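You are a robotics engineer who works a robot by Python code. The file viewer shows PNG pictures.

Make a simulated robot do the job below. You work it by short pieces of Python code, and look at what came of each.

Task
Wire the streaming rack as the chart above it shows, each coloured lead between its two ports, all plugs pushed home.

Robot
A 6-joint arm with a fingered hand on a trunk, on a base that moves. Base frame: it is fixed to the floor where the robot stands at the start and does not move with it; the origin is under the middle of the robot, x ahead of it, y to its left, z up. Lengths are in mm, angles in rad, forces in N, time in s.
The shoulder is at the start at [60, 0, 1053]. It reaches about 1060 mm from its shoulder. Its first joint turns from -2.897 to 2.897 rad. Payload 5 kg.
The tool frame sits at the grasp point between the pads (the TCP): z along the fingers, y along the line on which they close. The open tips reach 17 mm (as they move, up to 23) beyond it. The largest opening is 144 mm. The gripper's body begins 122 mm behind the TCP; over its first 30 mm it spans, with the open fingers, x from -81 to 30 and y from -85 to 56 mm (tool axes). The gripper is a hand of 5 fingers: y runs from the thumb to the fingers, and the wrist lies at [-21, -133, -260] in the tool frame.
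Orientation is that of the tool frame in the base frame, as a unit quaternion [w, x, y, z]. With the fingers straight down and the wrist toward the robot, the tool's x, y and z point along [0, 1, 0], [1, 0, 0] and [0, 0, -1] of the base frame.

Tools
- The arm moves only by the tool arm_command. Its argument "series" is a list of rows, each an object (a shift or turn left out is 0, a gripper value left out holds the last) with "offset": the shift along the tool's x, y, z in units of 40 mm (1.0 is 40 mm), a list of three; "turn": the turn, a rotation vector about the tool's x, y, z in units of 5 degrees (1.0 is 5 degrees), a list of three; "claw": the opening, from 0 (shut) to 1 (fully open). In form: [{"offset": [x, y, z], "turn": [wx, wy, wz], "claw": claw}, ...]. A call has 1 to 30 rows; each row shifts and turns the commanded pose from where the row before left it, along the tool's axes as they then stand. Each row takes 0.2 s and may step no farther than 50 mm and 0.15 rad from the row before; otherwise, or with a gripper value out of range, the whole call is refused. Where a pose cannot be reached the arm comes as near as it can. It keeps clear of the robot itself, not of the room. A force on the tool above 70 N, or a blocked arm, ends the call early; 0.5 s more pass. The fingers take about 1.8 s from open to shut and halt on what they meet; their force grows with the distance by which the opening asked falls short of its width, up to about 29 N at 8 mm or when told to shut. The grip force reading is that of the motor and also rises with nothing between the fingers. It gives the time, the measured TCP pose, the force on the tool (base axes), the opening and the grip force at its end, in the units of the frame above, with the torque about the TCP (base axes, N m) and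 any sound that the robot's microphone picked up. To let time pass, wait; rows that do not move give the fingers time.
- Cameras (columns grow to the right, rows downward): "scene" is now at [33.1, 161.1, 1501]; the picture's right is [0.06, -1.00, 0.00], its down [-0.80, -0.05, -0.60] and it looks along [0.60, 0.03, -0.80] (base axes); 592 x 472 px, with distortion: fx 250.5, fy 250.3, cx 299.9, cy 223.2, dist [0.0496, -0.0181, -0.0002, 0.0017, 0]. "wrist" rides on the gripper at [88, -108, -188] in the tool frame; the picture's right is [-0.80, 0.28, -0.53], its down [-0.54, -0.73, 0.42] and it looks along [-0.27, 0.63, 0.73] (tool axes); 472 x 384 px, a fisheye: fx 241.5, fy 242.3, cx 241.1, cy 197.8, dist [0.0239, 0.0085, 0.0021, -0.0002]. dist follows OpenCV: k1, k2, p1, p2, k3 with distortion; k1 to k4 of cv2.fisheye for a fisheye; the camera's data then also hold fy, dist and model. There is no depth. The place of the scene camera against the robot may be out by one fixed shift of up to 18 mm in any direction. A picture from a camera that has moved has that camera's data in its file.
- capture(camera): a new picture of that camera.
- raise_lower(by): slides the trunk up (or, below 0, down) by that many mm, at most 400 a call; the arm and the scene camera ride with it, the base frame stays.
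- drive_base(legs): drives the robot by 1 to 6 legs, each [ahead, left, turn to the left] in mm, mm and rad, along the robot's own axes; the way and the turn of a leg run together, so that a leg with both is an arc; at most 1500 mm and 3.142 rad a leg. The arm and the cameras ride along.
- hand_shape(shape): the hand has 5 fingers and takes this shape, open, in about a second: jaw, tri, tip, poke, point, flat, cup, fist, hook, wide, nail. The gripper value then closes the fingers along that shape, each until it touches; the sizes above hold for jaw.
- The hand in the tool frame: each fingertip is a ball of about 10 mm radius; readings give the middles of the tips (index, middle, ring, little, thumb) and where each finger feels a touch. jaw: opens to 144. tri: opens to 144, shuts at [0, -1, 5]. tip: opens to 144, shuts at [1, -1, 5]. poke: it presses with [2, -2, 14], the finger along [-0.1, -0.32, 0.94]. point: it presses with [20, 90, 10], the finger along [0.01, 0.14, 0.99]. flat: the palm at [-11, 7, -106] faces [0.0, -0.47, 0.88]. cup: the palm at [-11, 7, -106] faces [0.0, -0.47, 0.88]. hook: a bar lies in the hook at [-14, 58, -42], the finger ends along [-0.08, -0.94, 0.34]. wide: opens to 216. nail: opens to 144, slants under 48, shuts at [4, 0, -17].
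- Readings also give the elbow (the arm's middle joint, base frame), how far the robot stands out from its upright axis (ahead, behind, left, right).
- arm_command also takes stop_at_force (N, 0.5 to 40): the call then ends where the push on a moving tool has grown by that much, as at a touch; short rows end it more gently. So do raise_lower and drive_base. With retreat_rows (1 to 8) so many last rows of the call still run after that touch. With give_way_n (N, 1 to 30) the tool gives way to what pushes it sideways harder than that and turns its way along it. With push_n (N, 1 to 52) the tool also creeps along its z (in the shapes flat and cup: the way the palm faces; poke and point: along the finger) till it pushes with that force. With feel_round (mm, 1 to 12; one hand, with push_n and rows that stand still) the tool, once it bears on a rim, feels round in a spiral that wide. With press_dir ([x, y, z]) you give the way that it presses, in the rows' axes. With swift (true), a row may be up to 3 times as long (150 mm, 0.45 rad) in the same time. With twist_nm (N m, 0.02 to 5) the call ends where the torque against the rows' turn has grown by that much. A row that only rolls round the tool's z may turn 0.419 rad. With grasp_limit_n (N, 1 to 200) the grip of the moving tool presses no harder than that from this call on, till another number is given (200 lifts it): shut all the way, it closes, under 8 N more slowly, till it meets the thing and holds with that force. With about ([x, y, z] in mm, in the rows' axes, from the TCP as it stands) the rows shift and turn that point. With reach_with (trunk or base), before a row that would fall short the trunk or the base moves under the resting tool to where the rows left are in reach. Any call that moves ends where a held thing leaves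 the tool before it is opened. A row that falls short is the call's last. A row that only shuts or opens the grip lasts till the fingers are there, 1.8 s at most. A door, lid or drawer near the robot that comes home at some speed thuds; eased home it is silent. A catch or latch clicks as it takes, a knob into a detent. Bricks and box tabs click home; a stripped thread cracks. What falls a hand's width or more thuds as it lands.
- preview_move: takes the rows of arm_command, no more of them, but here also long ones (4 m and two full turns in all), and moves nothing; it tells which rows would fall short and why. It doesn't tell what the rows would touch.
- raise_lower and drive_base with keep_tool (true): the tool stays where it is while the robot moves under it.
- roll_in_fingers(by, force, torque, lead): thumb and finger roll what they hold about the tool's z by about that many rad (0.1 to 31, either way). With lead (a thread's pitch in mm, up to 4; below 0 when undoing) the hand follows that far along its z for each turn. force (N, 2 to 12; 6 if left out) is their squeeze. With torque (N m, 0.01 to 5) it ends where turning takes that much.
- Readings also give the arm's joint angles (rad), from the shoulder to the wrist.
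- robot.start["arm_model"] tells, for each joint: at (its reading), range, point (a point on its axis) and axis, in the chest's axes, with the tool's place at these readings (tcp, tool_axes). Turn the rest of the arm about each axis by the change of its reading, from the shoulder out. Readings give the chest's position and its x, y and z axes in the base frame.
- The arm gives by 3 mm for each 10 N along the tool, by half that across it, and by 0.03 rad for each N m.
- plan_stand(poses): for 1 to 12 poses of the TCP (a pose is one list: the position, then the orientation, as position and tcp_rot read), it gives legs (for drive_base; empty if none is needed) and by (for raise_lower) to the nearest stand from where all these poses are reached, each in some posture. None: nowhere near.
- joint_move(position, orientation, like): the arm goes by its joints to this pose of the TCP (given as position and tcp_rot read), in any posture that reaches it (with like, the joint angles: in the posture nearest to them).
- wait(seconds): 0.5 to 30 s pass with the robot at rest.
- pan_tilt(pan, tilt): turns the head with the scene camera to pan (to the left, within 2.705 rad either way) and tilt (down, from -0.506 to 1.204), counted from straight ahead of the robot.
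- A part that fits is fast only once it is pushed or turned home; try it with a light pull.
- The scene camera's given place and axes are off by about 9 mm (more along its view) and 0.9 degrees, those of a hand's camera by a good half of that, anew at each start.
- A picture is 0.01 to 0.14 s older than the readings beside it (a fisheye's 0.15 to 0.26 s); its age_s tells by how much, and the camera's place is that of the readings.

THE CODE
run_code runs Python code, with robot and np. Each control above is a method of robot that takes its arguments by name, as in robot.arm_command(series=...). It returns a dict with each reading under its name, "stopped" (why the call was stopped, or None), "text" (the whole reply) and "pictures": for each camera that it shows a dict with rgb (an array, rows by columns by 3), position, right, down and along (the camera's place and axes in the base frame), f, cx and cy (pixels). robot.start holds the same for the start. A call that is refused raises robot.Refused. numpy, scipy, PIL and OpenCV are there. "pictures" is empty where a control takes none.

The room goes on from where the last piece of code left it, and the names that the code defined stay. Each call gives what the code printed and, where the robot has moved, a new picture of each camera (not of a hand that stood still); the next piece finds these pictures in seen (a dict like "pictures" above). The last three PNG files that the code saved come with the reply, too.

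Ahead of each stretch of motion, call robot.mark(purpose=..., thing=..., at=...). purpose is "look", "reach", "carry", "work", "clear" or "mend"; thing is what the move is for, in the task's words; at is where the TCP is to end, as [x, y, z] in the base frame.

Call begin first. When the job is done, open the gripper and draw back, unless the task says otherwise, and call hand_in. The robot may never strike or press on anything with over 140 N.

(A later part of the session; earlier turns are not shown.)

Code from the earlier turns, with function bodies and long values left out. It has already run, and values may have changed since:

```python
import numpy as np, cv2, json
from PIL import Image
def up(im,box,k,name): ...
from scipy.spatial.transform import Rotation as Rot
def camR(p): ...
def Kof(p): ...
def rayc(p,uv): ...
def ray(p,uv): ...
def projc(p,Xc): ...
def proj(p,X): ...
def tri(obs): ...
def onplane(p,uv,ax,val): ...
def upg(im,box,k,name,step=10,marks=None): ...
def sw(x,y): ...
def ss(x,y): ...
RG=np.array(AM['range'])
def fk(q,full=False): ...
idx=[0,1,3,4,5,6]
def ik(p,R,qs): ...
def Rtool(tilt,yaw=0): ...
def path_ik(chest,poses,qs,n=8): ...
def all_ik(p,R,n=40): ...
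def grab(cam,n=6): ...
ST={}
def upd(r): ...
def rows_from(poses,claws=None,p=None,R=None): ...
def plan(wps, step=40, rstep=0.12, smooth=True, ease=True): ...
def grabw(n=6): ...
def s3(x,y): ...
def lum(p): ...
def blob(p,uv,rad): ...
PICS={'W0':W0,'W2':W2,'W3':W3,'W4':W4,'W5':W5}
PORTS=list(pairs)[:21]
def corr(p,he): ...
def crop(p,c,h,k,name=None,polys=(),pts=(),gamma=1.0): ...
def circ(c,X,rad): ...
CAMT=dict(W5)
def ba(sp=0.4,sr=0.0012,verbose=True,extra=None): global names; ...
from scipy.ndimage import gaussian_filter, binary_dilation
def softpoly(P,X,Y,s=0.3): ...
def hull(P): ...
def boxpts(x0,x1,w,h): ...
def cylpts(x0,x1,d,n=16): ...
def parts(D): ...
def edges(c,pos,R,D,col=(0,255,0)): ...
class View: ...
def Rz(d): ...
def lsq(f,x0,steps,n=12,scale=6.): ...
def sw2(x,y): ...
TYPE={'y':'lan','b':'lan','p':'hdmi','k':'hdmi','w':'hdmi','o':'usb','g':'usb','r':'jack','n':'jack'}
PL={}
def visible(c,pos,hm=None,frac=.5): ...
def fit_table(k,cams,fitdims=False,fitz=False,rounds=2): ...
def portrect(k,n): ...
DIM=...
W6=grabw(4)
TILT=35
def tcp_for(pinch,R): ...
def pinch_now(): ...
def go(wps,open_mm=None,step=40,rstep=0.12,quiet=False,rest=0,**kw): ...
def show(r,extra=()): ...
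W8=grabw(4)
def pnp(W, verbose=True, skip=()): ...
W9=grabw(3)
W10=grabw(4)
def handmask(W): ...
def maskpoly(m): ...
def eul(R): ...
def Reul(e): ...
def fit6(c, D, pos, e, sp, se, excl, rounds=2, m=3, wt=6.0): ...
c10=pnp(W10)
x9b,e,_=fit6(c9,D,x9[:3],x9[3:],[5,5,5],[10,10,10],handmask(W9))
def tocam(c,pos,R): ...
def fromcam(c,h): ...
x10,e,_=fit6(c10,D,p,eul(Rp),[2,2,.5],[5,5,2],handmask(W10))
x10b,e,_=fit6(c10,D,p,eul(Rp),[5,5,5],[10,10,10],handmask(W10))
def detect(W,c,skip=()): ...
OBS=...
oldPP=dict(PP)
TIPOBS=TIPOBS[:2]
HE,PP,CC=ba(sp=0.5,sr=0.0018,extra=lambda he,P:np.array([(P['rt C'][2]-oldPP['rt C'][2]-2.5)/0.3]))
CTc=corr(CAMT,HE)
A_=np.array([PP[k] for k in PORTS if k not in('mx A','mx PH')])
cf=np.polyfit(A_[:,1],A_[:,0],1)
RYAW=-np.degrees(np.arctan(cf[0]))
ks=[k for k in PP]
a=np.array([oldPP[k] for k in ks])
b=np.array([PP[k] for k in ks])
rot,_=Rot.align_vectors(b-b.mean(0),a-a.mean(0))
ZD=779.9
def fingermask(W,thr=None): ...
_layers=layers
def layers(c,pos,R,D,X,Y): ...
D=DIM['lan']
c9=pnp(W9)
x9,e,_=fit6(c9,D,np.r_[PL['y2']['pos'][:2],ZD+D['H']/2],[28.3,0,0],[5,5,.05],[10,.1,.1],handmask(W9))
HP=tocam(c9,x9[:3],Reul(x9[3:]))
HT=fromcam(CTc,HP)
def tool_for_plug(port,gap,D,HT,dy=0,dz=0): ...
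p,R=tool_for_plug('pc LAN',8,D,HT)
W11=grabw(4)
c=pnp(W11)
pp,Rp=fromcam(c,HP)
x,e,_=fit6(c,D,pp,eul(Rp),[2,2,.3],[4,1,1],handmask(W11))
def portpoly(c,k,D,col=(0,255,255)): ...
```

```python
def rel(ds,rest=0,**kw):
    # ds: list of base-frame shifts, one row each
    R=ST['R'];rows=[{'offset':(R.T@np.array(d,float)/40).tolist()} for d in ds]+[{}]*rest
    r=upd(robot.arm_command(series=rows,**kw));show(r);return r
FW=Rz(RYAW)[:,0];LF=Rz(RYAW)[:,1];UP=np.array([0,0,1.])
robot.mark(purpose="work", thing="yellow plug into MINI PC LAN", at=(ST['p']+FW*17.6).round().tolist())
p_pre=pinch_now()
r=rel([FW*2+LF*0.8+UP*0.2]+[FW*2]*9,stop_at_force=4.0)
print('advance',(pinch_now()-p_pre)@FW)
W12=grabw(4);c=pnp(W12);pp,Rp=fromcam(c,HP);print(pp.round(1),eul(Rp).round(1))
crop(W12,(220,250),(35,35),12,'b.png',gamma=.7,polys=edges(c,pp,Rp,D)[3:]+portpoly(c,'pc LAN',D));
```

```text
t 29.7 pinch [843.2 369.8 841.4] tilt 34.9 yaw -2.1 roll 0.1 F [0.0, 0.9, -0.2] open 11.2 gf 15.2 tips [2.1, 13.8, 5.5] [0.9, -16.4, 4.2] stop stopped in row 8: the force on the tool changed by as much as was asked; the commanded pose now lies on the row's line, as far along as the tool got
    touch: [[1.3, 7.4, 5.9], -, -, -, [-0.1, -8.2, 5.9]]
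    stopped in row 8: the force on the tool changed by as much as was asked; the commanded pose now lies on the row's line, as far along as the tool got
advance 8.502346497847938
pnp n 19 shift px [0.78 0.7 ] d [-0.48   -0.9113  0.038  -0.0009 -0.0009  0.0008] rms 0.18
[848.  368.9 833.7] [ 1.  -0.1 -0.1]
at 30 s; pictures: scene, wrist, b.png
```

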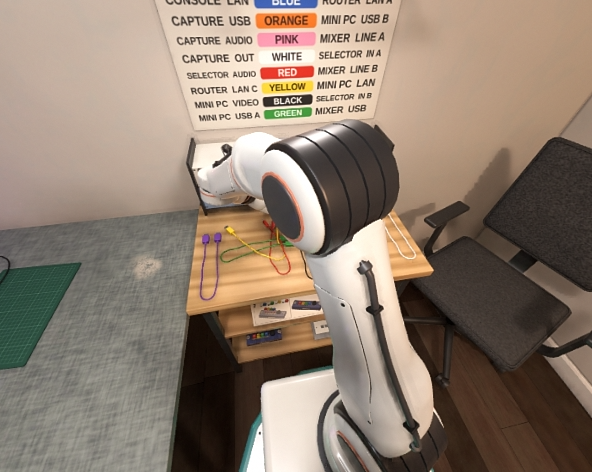

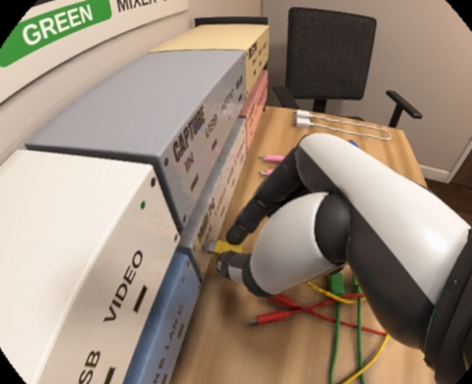

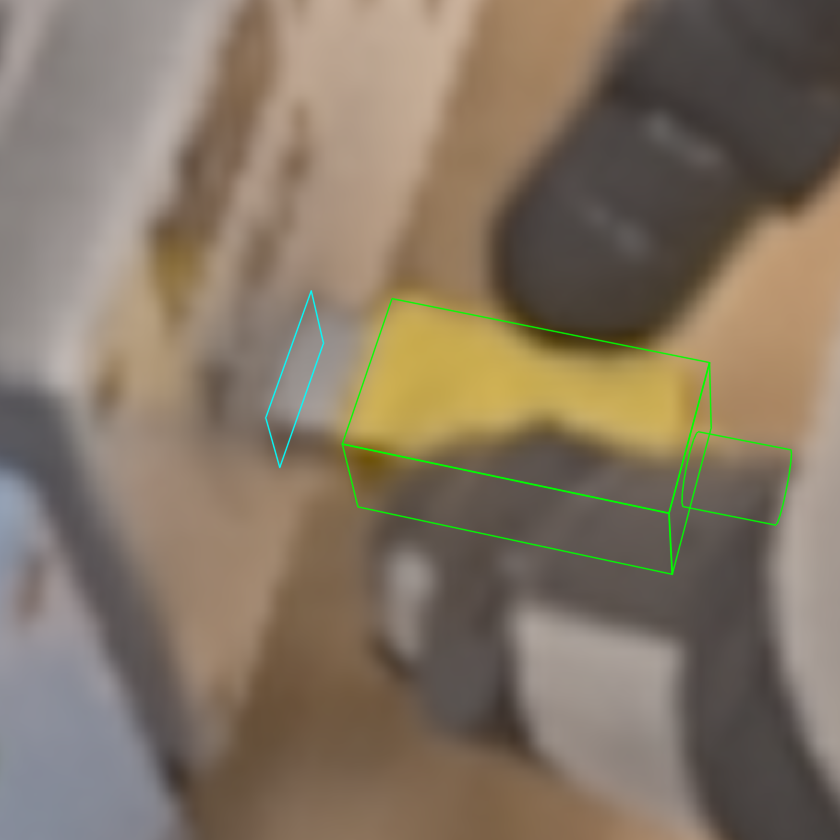

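```python
def mirror(c):
    n=FW;d0=PP['pc LAN']@n;M=np.eye(3)-2*np.outer(n,n)
    return M,2*d0*n
def medges(c,pos,R,D,col=(255,0,255)):
    M,t=mirror(c);return edges(c,M@pos+t,M@R,D,col)
c11=pnp(W11,False);p11,R11=fromcam(c11,HP)
x,e,_=fit6(c,D,pp,eul(Rp),[3,3,3],[8,15,8],handmask(W12));print(x.round(1),e)
a=[crop(W11,(212,250),(42,25),9,gamma=.8),crop(W12,(212,250),(42,25),9,gamma=.8)]
b=[crop(W11,(212,250),(42,25),9,gamma=.8,polys=edges(c11,p11,R11,D)+medges(c11,p11,R11,D)),crop(W12,(212,250),(42,25),9,gamma=.8,polys=edges(c,x[:3],Reul(x[3:]),D)+medges(c,x[:3],Reul(x[3:]),D))]
Image.fromarray(np.vstack([np.hstack(a),np.hstack(b)])).save('b.png')
```

```text
[852.3 363.4 821.8  -9.1 -18.8   3.8] 6.842674838630751
at 30 s; pictures: b.png
```

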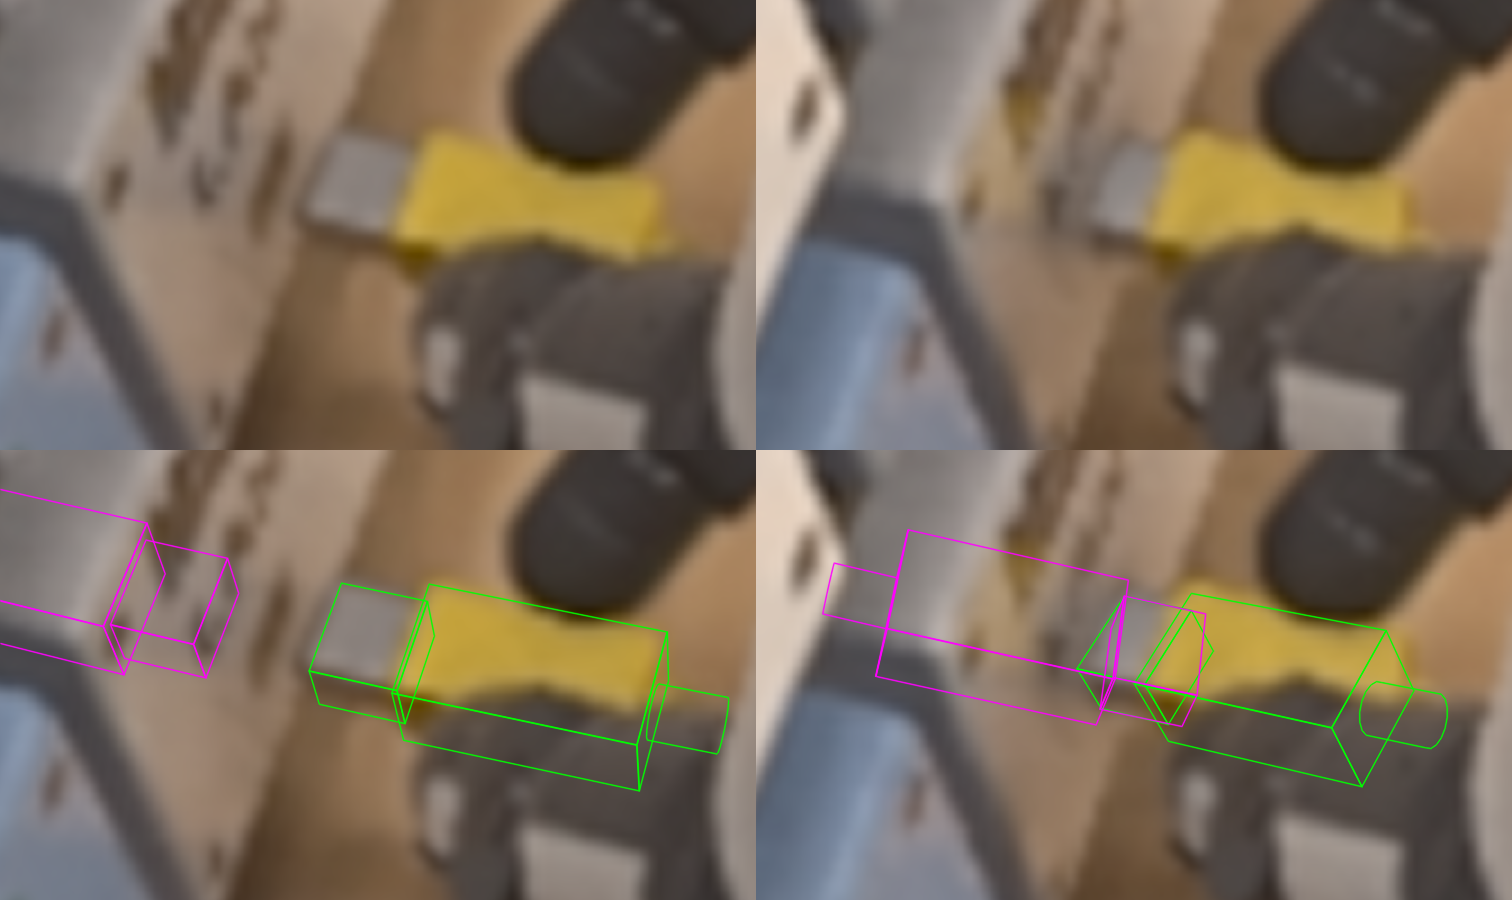

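```python
r=rel([FW*1.5]*8,stop_at_force=14.0)
print('advance',(pinch_now()-p_pre)@FW)
W13=grabw(4);c=pnp(W13);pp,Rp=fromcam(c,HP);print(pp.round(1),eul(Rp).round(1))
home=PP['pc LAN']-FW*D['L']/2
Image.fromarray(np.hstack([crop(W13,(222,250),(32,32),11,gamma=.8),crop(W13,(222,250),(32,32),11,gamma=.8,polys=edges(c,home,Rz(RYAW),D)[3:])])).save('b.png')
```

```text
t 31.8 pinch [851.2 369.  842. ] tilt 34.8 yaw -2.4 roll 0.1 F [-9.4, -1.7, 3.8] open 11.2 gf 18.2 tips [1.3, 14.0, 4.5] [-1.5, -14.9, 2.6] stop None
    touch: [[-0.1, 7.6, 6.1], -, -, -, [-2.4, -6.4, 5.7]]
advance 16.48322736588573
pnp n 15 shift px [-1.   -0.75] d [ 0.9386  0.2088  0.5519 -0.0017 -0.0006 -0.0002] rms 0.34
[854.6 368.3 833.5] [ 0.8 -0.4 -0. ]
at 32 s; pictures: scene, wrist, b.png
```

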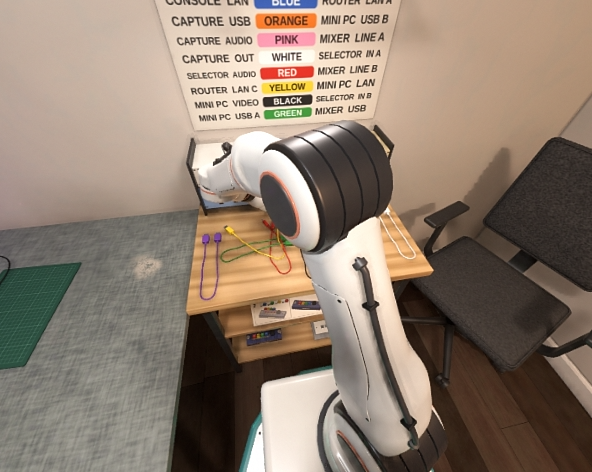

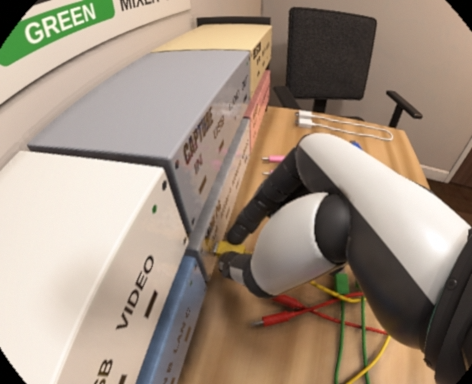

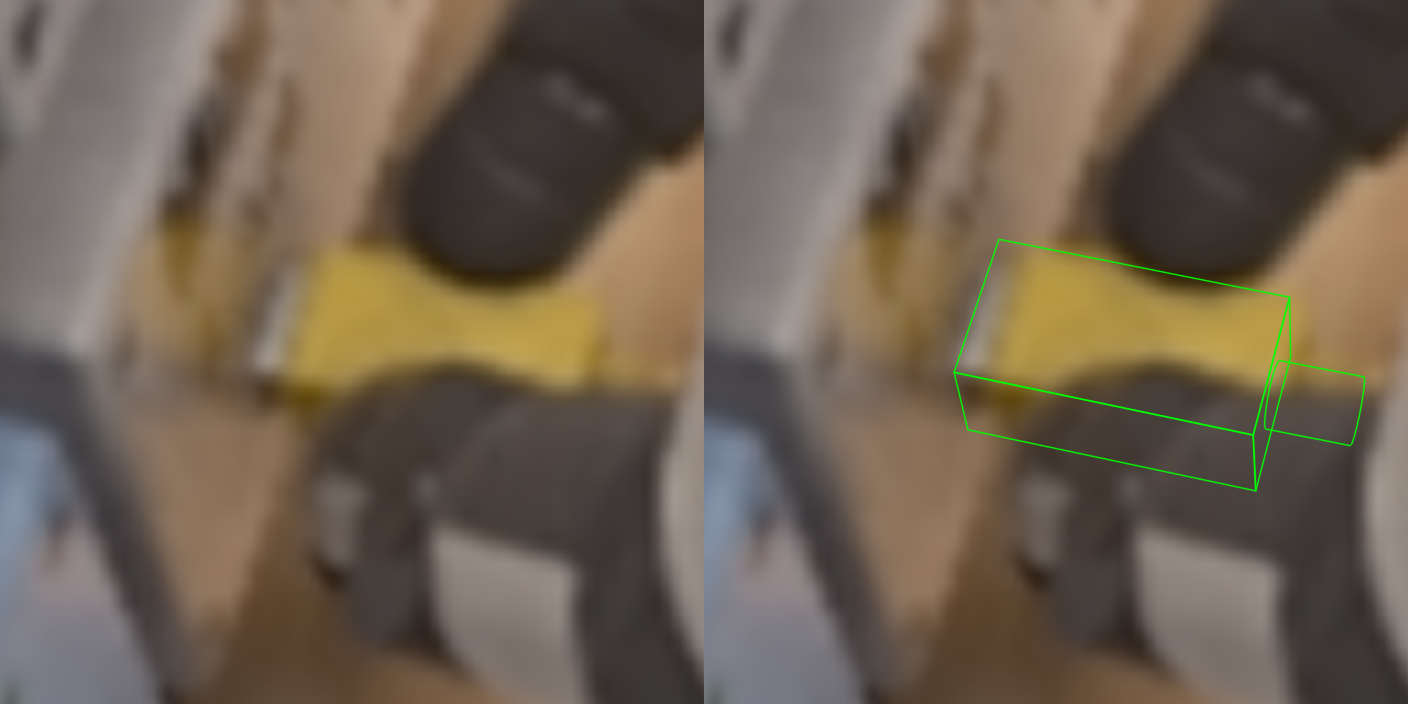

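```python
r=rel([FW*1.0]*6,stop_at_force=11.0,grasp_limit_n=200)
print('advance',(pinch_now()-p_pre)@FW)
W14=grabw(4);c=pnp(W14);pp,Rp=fromcam(c,HP);print(pp.round(1),eul(Rp).round(1))
Image.fromarray(np.hstack([crop(W14,(222,250),(32,32),11,gamma=.8),crop(W14,(222,250),(32,32),11,gamma=.8,polys=edges(c,home,Rz(RYAW),D)[3:])])).save('b.png')
```

```text
t 33.5 pinch [854.6 370.1 842.5] tilt 34.7 yaw -2.5 roll 0.0 F [-15.8, -0.1, 5.6] open 10.1 gf 29.1 tips [1.3, 14.0, 4.5] [-2.2, -14.3, 2.5] stop None
    touch: [[0.3, 7.7, 6.5], -, -, -, [-2.1, -6.6, 4.7]]
    heard: snap
advance 19.898248686760134
pnp n 15 shift px [0.18 0.97] d [-0.0448 -0.7304  0.3376  0.001  -0.0006  0.0001] rms 0.27
[857.5 368.2 833.8] [ 0.7 -0.5 -0.1]
at 33 s; pictures: scene, wrist, b.png
```

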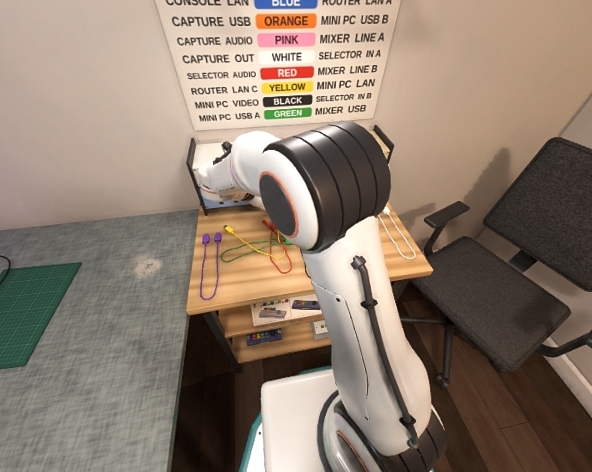

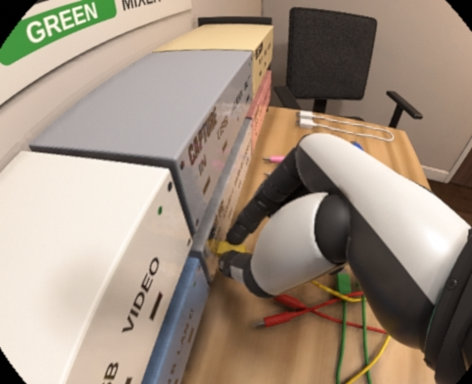

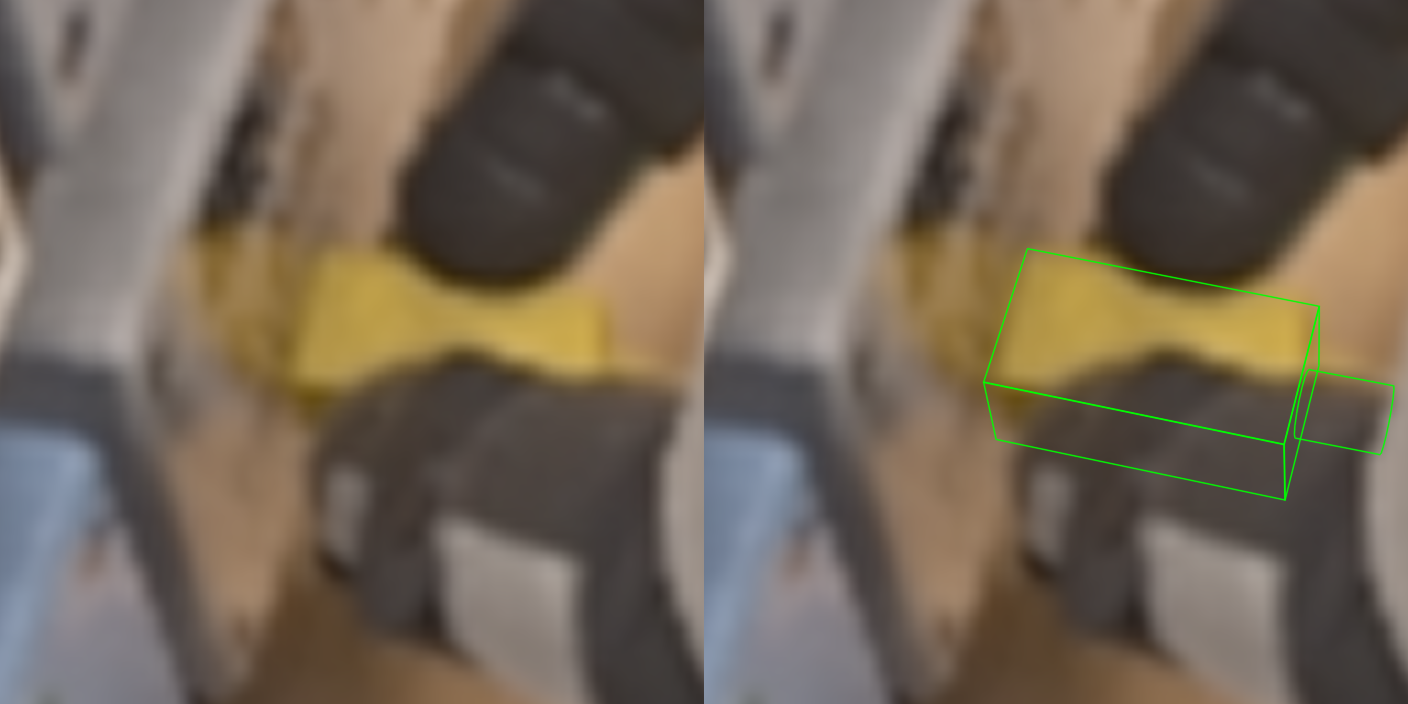

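```python
r=rel([-FW*3,-FW*3,-FW*2],rest=3)
print('advance',(pinch_now()-p_pre)@FW)
```

```text
t 34.7 pinch [852.9 369.9 841.8] tilt 35.1 yaw -2.4 roll -0.0 F [-3.9, -0.6, 4.2] open 10.1 gf 28.7 tips [1.3, 14.0, 4.5] [-1.1, -14.6, 2.8] stop None
    mean force: [-3.75, -1.11, 4.2]
    touch: [[-0.2, 7.8, 6.7], -, -, -, [-1.5, -6.6, 5.7]]
advance 18.21928147826281
at 35 s; pictures: scene, wrist
```

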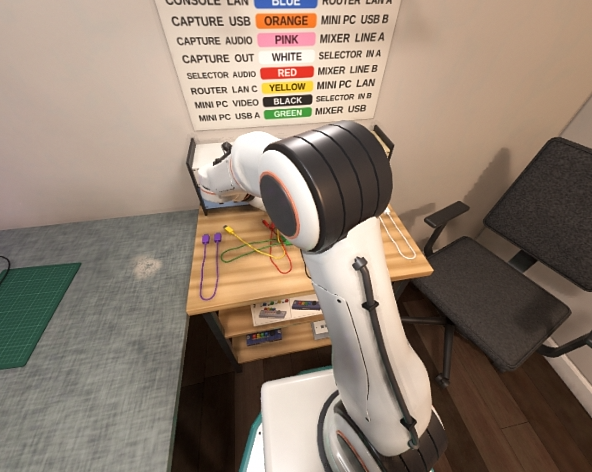

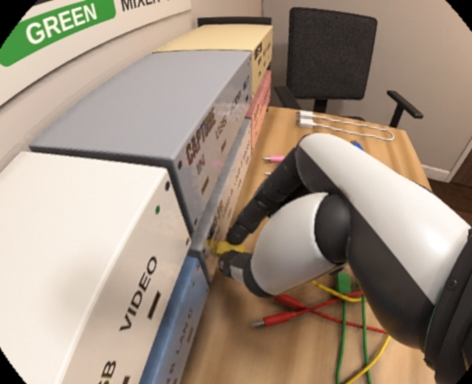

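```python
r=rel([-FW*2+UP*.7,-FW*2+UP*.7],rest=3)
print('advance',(pinch_now()-p_pre)@FW)
W15=grabw(3);c=pnp(W15)
Image.fromarray(np.hstack([crop(W15,(222,250),(32,32),8,gamma=.8),crop(W15,(222,250),(32,32),8,gamma=.8,polys=edges(c,home,Rz(RYAW),D)[3:])])).save('b.png')
```

```text
t 35.8 pinch [852.5 369.3 841. ] tilt 35.1 yaw -2.2 roll 0.0 F [5.9, -0.7, 0.9] open 10.0 gf 29.3 tips [1.3, 14.0, 4.5] [0.2, -14.6, 2.9] stop None
    mean force: [5.45, -0.88, 0.3]
    touch: [[0.0, 8.2, 6.1], -, -, -, [-0.9, -6.9, 6.3]]
advance 17.8033768434038
pnp n 15 shift px [0.89 0.39] d [-0.5341  0.043   0.524   0.0014 -0.0012 -0.0005] rms 0.23
at 36 s; pictures: scene, wrist, b.png
```

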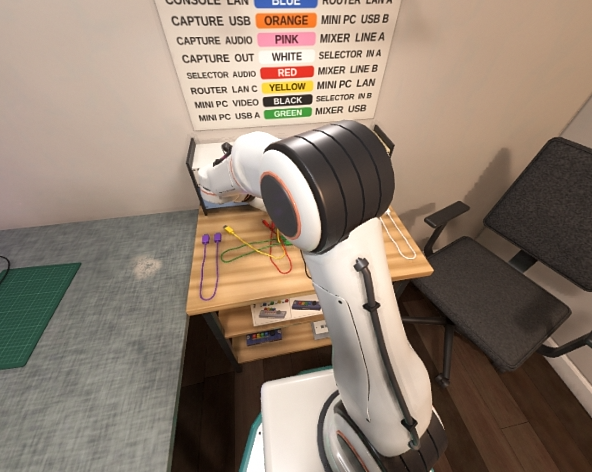

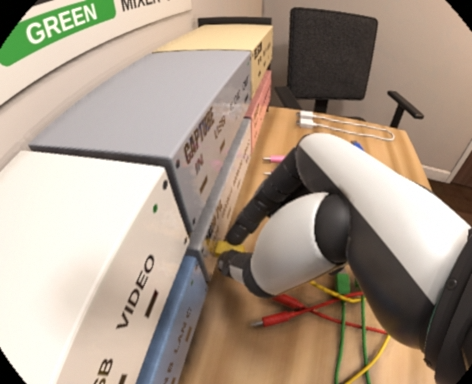

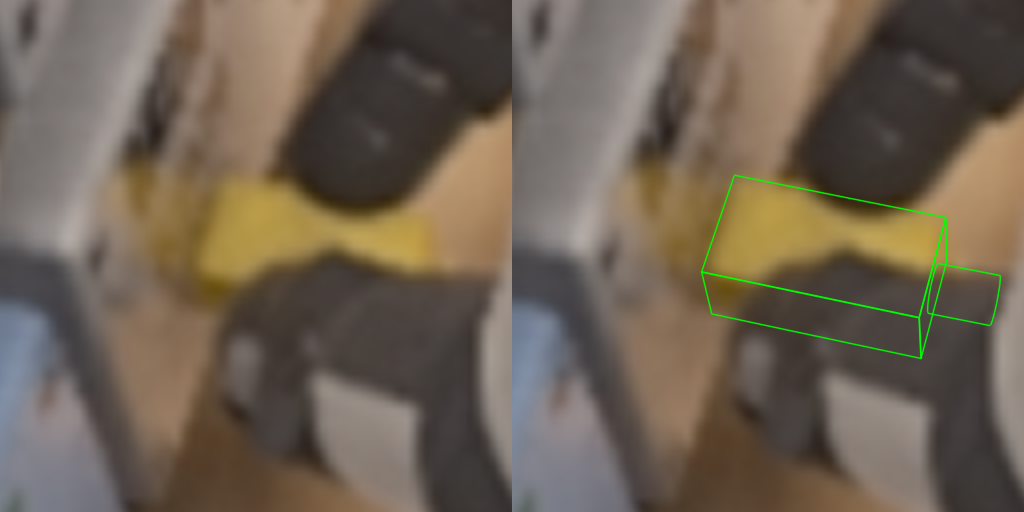

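```python
ZG=793.3
def gpose(k,back=5.0):
    P=PL[k];R=Rtool(TILT,P['yaw']);g=P['pos']+Rz(P['yaw'])@[-back,0,0];g[2]=ZG;return g,R
def hover_pose(k):
    g,R=gpose(k);return tcp_for(g+Rz(PL[k]['yaw'])@[-20,0,24],R),R
def opening_for(k): return {'lan':24,'usb':24,'hdmi':27,'jack':20}[TYPE[k[0]]]
def release(w,thing):
    robot.mark(purpose="clear", thing=thing, at=(ST['p']+[-12,0,30]).round().tolist())
    r=upd(robot.arm_command(series=[{'claw':w/144.}]));show(r)
def look_plug(k,W,c=None,others=(),sp=6,sy=15,name='b.png'):
    c=pnp(W) if c is None else c
    hm=handmask(W);pl=[]
    for j in (k,)+tuple(others):
        D=DIM[TYPE[j[0]]];old=np.r_[PL[j]['pos'],PL[j]['yaw']]
        x,e,_=fit6(c,D,np.r_[PL[j]['pos'][:2],ZD+D['H']/2],[PL[j]['yaw'],0,0],[sp,sp,.03],[sy,.05,.05],hm,m=4)
        PL[j]['pos']=x[:3];PL[j]['yaw']=x[3];print(j,x[:4].round(1),'moved',(x[:4]-old).round(1),'rms %.1f'%e)
        pl+=edges(c,x[:3],Rz(x[3]),D)
    crop(W,proj(c,PL[k]['pos']).round(),(55,45),8,name,polys=pl,gamma=.75)
    return c
release(22,"yellow plug in MINI PC LAN")
p,R=hover_pose('y1')
robot.mark(purpose="reach", thing="yellow lead's other plug", at=p.round().tolist())
r=go([(ST['p']+[-14,0,26],ST['R']),(p+[25,-30,35],Rtool(TILT,20)),(p,R)],open_mm=25,step=30,rest=3)
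W=grabw(4);c=look_plug('y1',W,others=())
```

```text
t 39.0 pinch [852.3 370.1 841.4] tilt 34.9 yaw -2.0 roll -0.0 F [0.0, 1.2, 0.4] open 23.7 gf 0.1 tips [1.7, 20.7, 4.8] [-0.5, -21.3, 4.1] stop None
    mean force: [0.24, -0.13, 0.11]
t 41.5 pinch [728.5 504.7 818.6] tilt 34.8 yaw 31.1 roll 0.0 F [-0.6, 0.1, 0.0] open 27.0 gf 0.0 tips [1.0, 22.7, 4.9] [-0.6, -23.9, 4.1] stop None
    mean force: [-0.1, 0.27, -0.2]
pnp n 18 shift px [0.1  0.64] d [ 0.3919 -1.4064  1.1014  0.0006 -0.0012 -0.0006] rms 0.04
y1 [760.9 517.2 785.6  47. ] moved [ 6.9  0.6 -0.1 15.7] rms 10.2
at 42 s; pictures: scene, wrist, b.png
```

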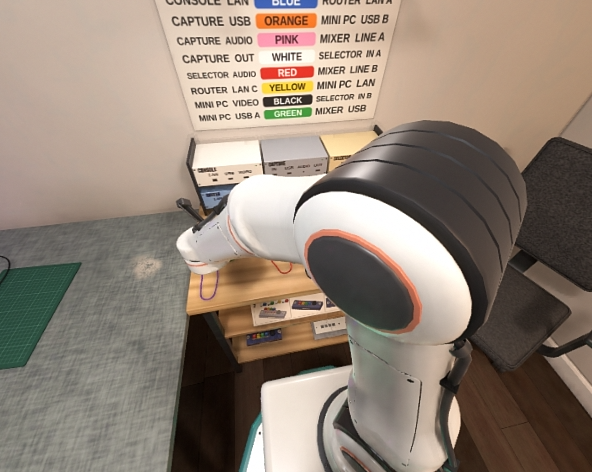

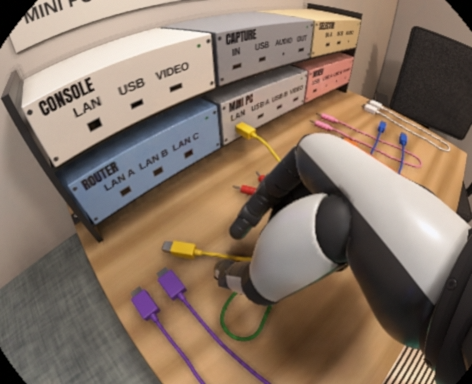

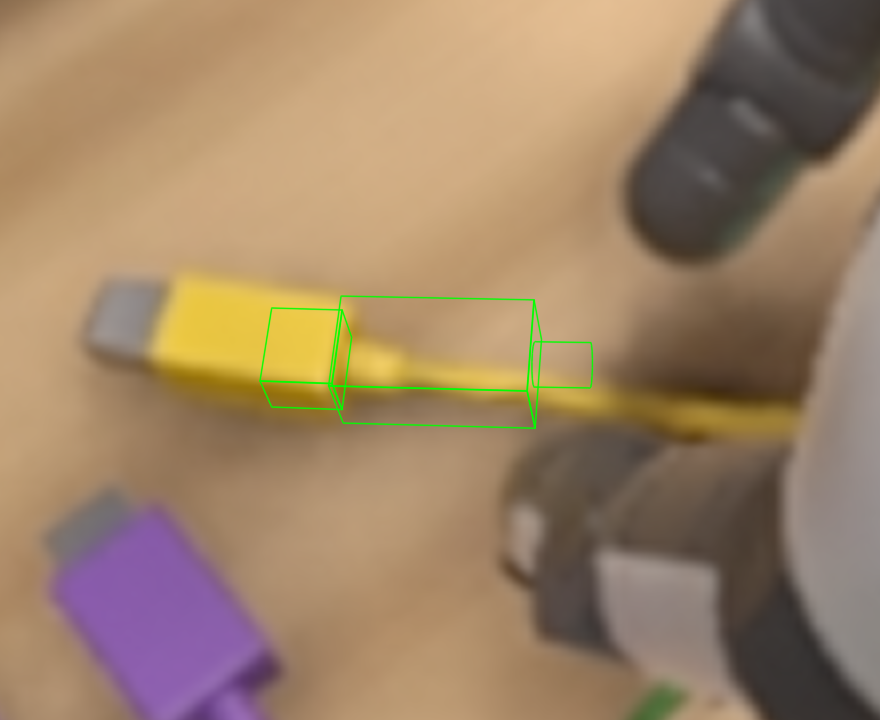

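```python
def ortho(c,xr,yr,z,k=2):
    xs=np.arange(xr[1],xr[0],-1/k);ys=np.arange(yr[1],yr[0],-1/k)
    Y,X=np.meshgrid(ys,xs);U=proj(c,np.c_[X.ravel(),Y.ravel(),np.full(X.size,z)]).astype(np.float32)
    return cv2.remap(c.get('rgbf',c['rgb']).astype(np.float32),U[:,0].reshape(X.shape),U[:,1].reshape(X.shape),cv2.INTER_CUBIC),X,Y,U
def ortho_png(c,xr=(540,880),yr=(-50,660),z=None,k=2,name='a.png',plugs=()):
    o,X,Y,_=ortho(c,xr,yr,ZD+5 if z is None else z,k);o=np.clip(o,0,255).astype(np.uint8).copy()
    for x in range(int(xr[0])//50*50+50,int(xr[1]),50):
        r_=int((xr[1]-x)*k);cv2.line(o,(0,r_),(8,r_),(0,255,255),1);cv2.putText(o,str(x),(10,r_+4),0,.4,(0,255,255),1)
    for y in range(int(yr[0])//50*50+50,int(yr[1]),50):
        c_=int((yr[1]-y)*k);cv2.line(o,(c_,0),(c_,8),(0,255,255),1);cv2.putText(o,str(y),(c_-12,20),0,.4,(0,255,255),1)
    for j in plugs:
        p=PL[j]['pos'];q=p+Rz(PL[j]['yaw'])[:,0]*24;f=lambda p:(int((yr[1]-p[1])*k),int((xr[1]-p[0])*k))
        cv2.circle(o,f(p),2,(0,255,255),-1);cv2.line(o,f(p),f(q),(0,255,255),1);cv2.putText(o,j,(f(p)[0]+8,f(p)[1]),0,.4,(255,255,255),1)
    if name: Image.fromarray(o).save(name)
    return o
def colmask(im,col):
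    hsv=cv2.cvtColor(np.clip(im,0,255).astype(np.uint8),cv2.COLOR_RGB2HSV).astype(float);h,s,v=hsv[...,0]*2,hsv[...,1]/255,hsv[...,2]/255
    return {'y':(h>40)&(h<60)&(s>.6),'b':(h>205)&(h<245)&(s>.45),'p':(h>260)&(h<300)&(s>.3),'g':(h>85)&(h<150)&(s>.25),'o':(h>12)&(h<30)&(s>.68),'r':((h<11)|(h>350))&(s>.58),'n':(h>320)&(h<358)&(s>.2)&(s<.6)&(v>.5),'k':(v<.36)&(s<.3),'w':(s<.22)&(v>.68)}[col]
def search(k,c,rad=60,hm=None,yr=180,centre=None):
    D=DIM[TYPE[k[0]]];p=PL[k]['pos'] if centre is None else centre;h=rad+30
    o,X,Y,U=ortho(c,(p[0]-h,p[0]+h),(p[1]-h,p[1]+h),ZD+D['H']*.6,1)
    m=colmask(o,k[0]).astype(np.float32)*2-1
    if hm is not None: m[cv2.remap(hm.astype(np.uint8),U[:,0].reshape(X.shape),U[:,1].reshape(X.shape),cv2.INTER_NEAREST)>0]=0
    gy,gx=np.meshgrid(np.arange(34,-35,-1),np.arange(34,-35,-1));best=(-1e9,)
    for yaw in PL[k]['yaw']+np.arange(-yr,yr+1,4):
        a=np.radians(yaw);u=gx*np.cos(a)+gy*np.sin(a);v=-gx*np.sin(a)+gy*np.cos(a)
        body=(abs(u)<D['L']/2)&(abs(v)<D['W']/2+.5);tail=(u<=-D['L']/2)&(u>-D['L']/2-14)&(abs(v)<2.6)
        ring=(u<D['L']/2+8)&(u>-D['L']/2-6)&(abs(v)<D['W']/2+4)&~body&~tail
        T=(body*1.+tail*1.5-ring*.8).astype(np.float32);s=cv2.filter2D(m,-1,T,borderType=cv2.BORDER_CONSTANT)
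        s[np.hypot(X-p[0],Y-p[1])>rad]=-1e9;i=np.unravel_index(s.argmax(),s.shape)
        if s[i]>best[0]: best=(s[i],X[i],Y[i],yaw,np.abs(T).sum())
    print('search',k,'score %.2f'%(best[0]/best[4]),np.round(best[1:4],1))
    PL[k]['pos']=np.array([best[1],best[2],ZD+D['H']/2]);PL[k]['yaw']=(best[3]+180)%360-180
search('y1',c,hm=handmask(W));look_plug('y1',W,c,others=('p1','p2'))
ortho_png(c,plugs=list(PL));
```

```text
search y1 score 0.87 [781.9 536.2  35. ]
y1 [779.9 535.7 785.6  40. ] moved [-2.  -0.5 -0.   4.9] rms 5.5
p1 [751.9 607.5 785.1   1.2] moved [-0.8  0.1  1.7  0.2] rms 4.6
p2 [752.8 570.9 785.1   1.5] moved [-0.8  0.3  1.4  0.6] rms 4.4
at 42 s; pictures: b.png, a.png
```

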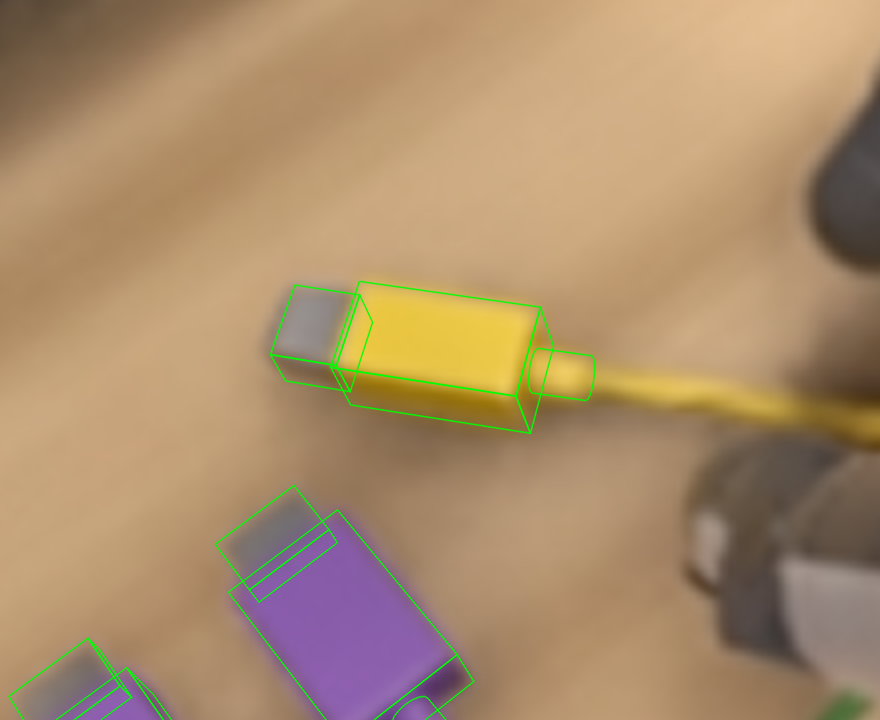

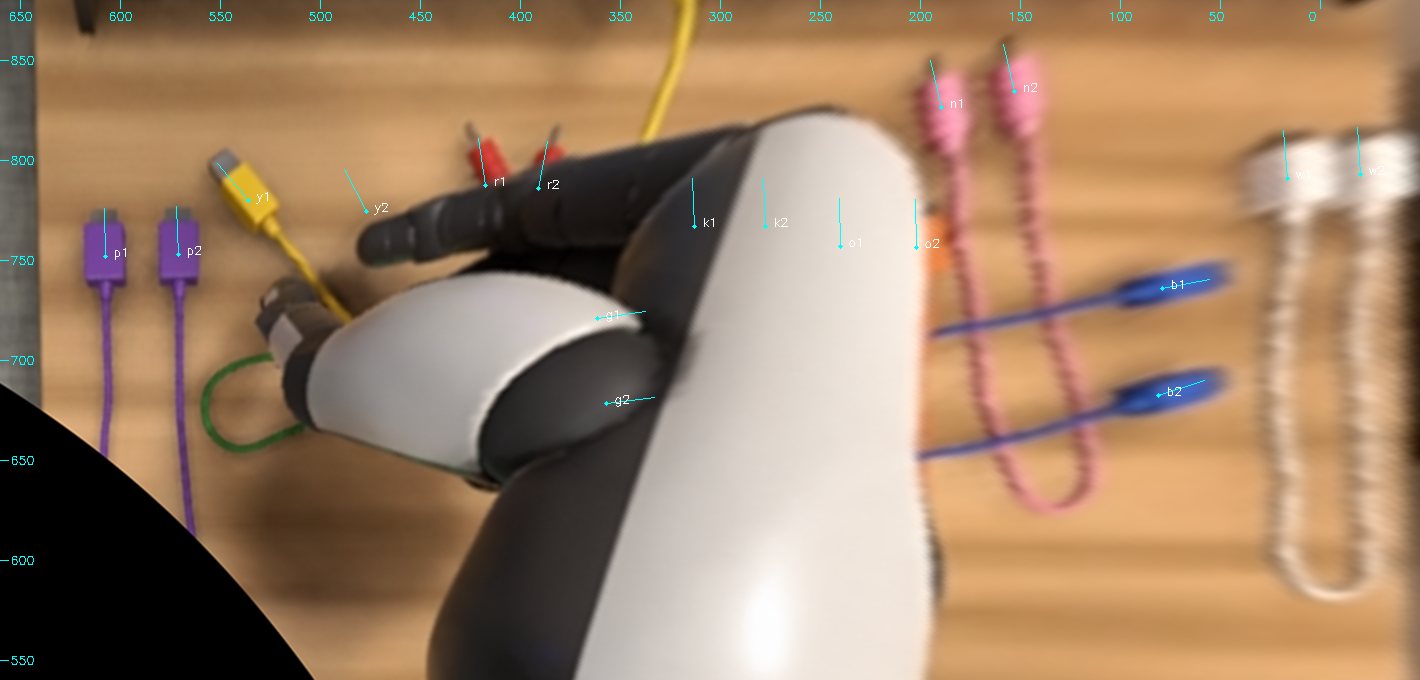

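```python
def tool_from_cam(c):
    R=camR(c)@camR(CTc).T;return c['position']-R@CTc['position'],R
def reach_ok(wps):
    r=ST['r'];ch=np.array(r['chest position']);A=np.array(r['chest axes']).T
    q=np.array(r['joint angles']);out=[]
    for p,R in plan(wps,60,.2):
        q,e=ik(A.T@(p-ch),A.T@R,q);out.append(np.r_[q,e])
    out=np.array(out);mg=np.minimum(out[:,idx]-RG[idx,0],RG[idx,1]-out[:,idx]).min(0)
    print('ik err %.1f margins'%out[:,7].max(),mg.round(2),'end',q.round(2));return out[:,7].max()<1
def grasp(k,c,thing,back=4.5,lat=0,w=None,lim=18,via=None):
    global HP,HT,HELD,WG,cG,xG
    D=DIM[TYPE[k[0]]];g,R=gpose(k,back);g=g+Rz(PL[k]['yaw'])@[0,lat,0]
    ST['p'],ST['R']=tool_from_cam(c)
    wps=([] if via is None else via)+[(tcp_for(g+[0,0,13],R),R)]
    if not reach_ok(wps+[(tcp_for(g,R),R)]): raise Exception('reach')
    robot.mark(purpose="reach", thing=thing, at=tcp_for(g,R).round().tolist())
    poses=plan(wps,14,.1);p1=poses[-1][0];poses+=[(p1-[0,0,d],R) for d in (4,7.5,10.5,13,15,16.5)]
    cl=None if w is None else [w/144.]+[None]*(len(poses)-1)
    r=upd(robot.arm_command(series=rows_from(poses,cl),stop_at_force=2.0));show(r)
    if pinch_now()[2]>ZG+2.2: print('STOPPED HIGH');return False
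    return close(k,lim)
def close(k,lim=18):
    global HP,HT,HELD,WG,cG,xG
    D=DIM[TYPE[k[0]]]
    r=upd(robot.arm_command(series=[{'claw':0.0},{},{}],grasp_limit_n=lim));show(r)
    WG=grabw(4);cG=pnp(WG)
    pt,Rt=tool_from_cam(cG);gc=pt+Rt@np.array([0,-0.6,5.2]);ax=Rz(PL[k]['yaw']);p0=PL[k]['pos']+ax[:,1]*((gc-PL[k]['pos'])@ax[:,1])
    xG,e,_=fit6(cG,D,np.r_[p0[:2],ZD+D['H']/2],[PL[k]['yaw'],0,0],[3,3,.05],[5,.1,.1],handmask(WG))
    HP=tocam(cG,xG[:3],Reul(xG[3:]));HT=fromcam(CTc,HP);HELD=k
    print('held',xG.round(1),'rms %.1f'%e,'in tool',HT[0].round(1),'yaw vs hand %.1f'%(xG[3]-np.degrees(np.arctan2(Rt[0,1],-Rt[1,1]))))
    Image.fromarray(np.hstack([crop(WG,(224,250),(32,28),10,gamma=.7),crop(WG,(224,250),(32,28),10,gamma=.7,polys=edges(cG,xG[:3],Reul(xG[3:]),D))])).save('a.png')
    return True
grasp('y1',c,"yellow lead's other plug",lat=-0.7,w=23)
```

```text
ik err 0.0 margins [2.2  1.64 0.35 1.19 2.04 0.22] end [-0.61  0.27  0.    2.15 -1.67  0.7   2.78]
t 45.5 pinch [777.8 533.6 794.1] tilt 35.0 yaw 40.1 roll 0.0 F [0.3, -0.8, 1.4] open 22.8 gf 0.1 tips [1.3, 21.1, 5.3] [-0.1, -21.8, 6.0] stop stopped in row 12: the force on the tool changed by as much as was asked; the commanded pose now lies on the row's line, as far along as the tool got
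    touch: [-, -, -, -, [-8.3, -25.3, 17.2]]
    stopped in row 12: the force on the tool changed by as much as was asked; the commanded pose now lies on the row's line, as far along as the tool got
t 47.2 pinch [778.  533.8 793.7] tilt 35.0 yaw 40.1 roll 0.0 F [0.8, 0.5, 0.9] open 11.1 gf 8.1 tips [0.6, 15.1, 4.9] [1.1, -16.3, 4.6] stop None
    mean force: [-0.37, 0.33, 1.76]
    touch: [[1.7, 8.2, 6.2], -, -, -, [-0.9, -8.6, 7.2]]
pnp n 19 shift px [-0.41  0.16] d [ 1.2243 -0.7567  0.2055 -0.0012 -0.0018 -0.0002] rms 0.03
held [782.4 533.3 785.6  43.6  -0.    0. ] rms 7.5 in tool [-1.5  0.6 13.2] yaw vs hand 3.5
at 47 s; pictures: scene, wrist, a.png
```

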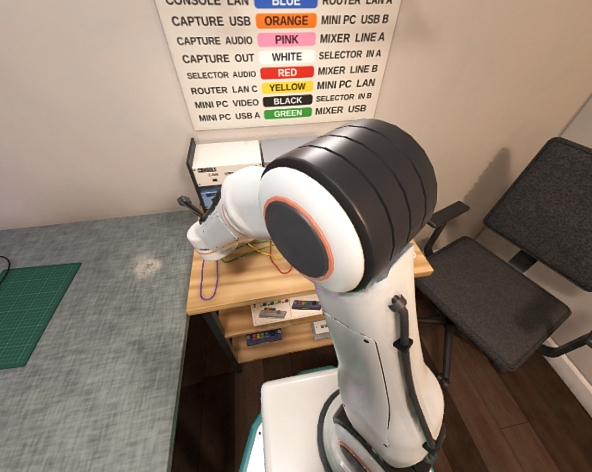

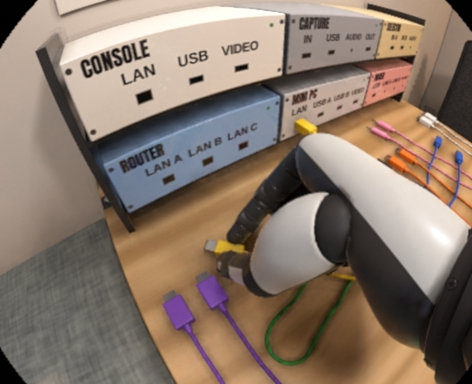

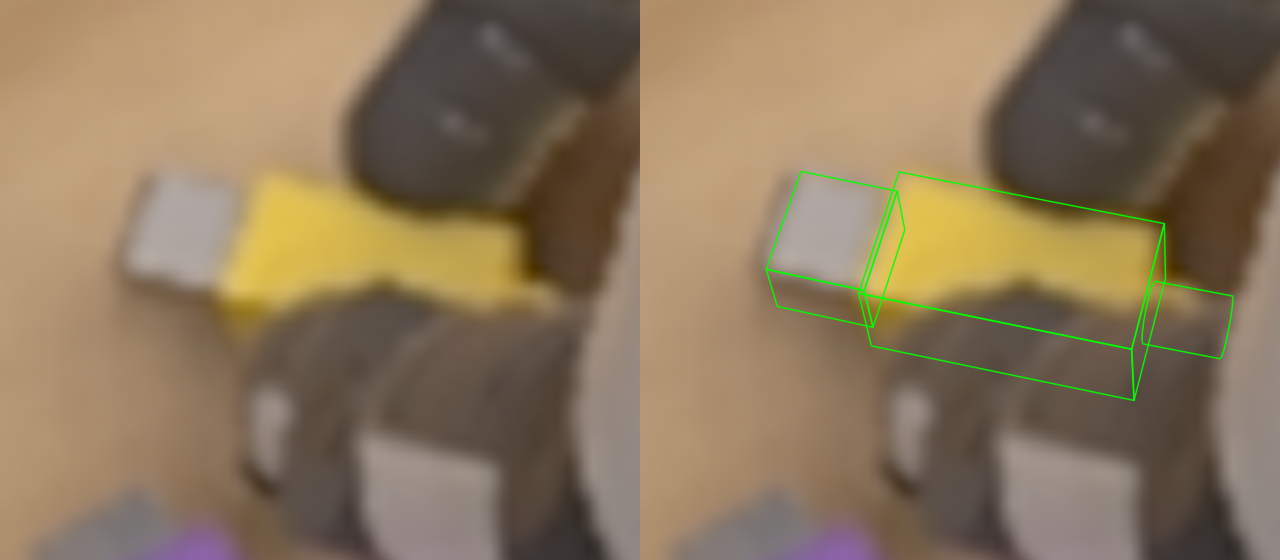

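```python
def check(port,W=None,name='b.png',free=False):
    global WC,cC,ERR,xC
    D=DIM[TYPE[HELD[0]]];WC=grabw(4) if W is None else W;cC=pnp(WC,skip=SKIP|{port})
    pp,Rp=fromcam(cC,HP);e0=eul(Rp)
    xC,e,_=fit6(cC,D,pp,e0,[2,2,.2],[4,.5,.5],handmask(WC))
    def nose(p,R): return Rz(RYAW).T@(p+R[:,0]*(D['L']/2+D['l'])-PP[port])
    n0,n1=nose(pp,Rp),nose(xC[:3],Reul(xC[3:]))
    print('nose rigid',n0.round(1),(e0-[RYAW,0,0]).round(1),' refit',n1.round(1),(xC[3:]-[RYAW,0,0]).round(1),'rms %.1f'%e)
    ERR=np.array([n1[0],(n0[1]+2*n1[1])/3,n0[2]])
    Image.fromarray(np.hstack([crop(WG,(222,250),(26,26),9,gamma=.7),crop(WC,(216,250),(32,26),9,gamma=.7),crop(WC,(216,250),(32,26),9,gamma=.7,polys=edges(cC,pp,Rp,D)+portpoly(cC,port,D))])).save(name)
    return ERR
SKIP={'pc LAN'}
def carry(port,thing,via=(),lift=26,gap=8,step=25):
    D=DIM[TYPE[HELD[0]]];p,R=tool_for_plug(port,gap,D,HT)
    robot.mark(purpose="carry", thing=thing, at=p.round().tolist())
    wps=([(ST['p']+[0,0,lift],ST['R'].copy())] if lift else [])+list(via)+[(p-FW*18+UP*2,R),(p,R)]
    if not reach_ok(wps): raise Exception('reach')
    r=go(wps,step=step,rest=3)
    return check(port)
carry('rt C',"yellow lead's other plug to ROUTER LAN C")
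```

```text
ik err 0.0 margins [2.22 1.57 0.42 1.26 1.45 0.3 ] end [-0.61  0.49  0.    1.69 -1.35  1.41  2.52]
t 50.0 pinch [832.4 458.8 838.9] tilt 35.2 yaw -2.4 roll -0.4 F [0.3, 0.0, -1.0] open 11.4 gf 8.3 tips [2.1, 15.0, 5.6] [1.1, -16.3, 4.6] stop None
    mean force: [0.3, 0.03, 0.1]
    touch: [[0.9, 7.3, 5.8], -, -, -, [0.8, -6.5, 6.8]]
pnp n 15 shift px [1.31 0.35] d [-1.1259 -0.9534  0.873  -0.0003 -0.0018  0.0005] rms 0.3
nose rigid [-7.9 -1.  -0.9] [0.1 0.2 0.3]  refit [-7.2 -0.7 -1.5] [ 0.6 -0.1  1.3] rms 7.0
at 50 s; pictures: scene, wrist, b.png
```

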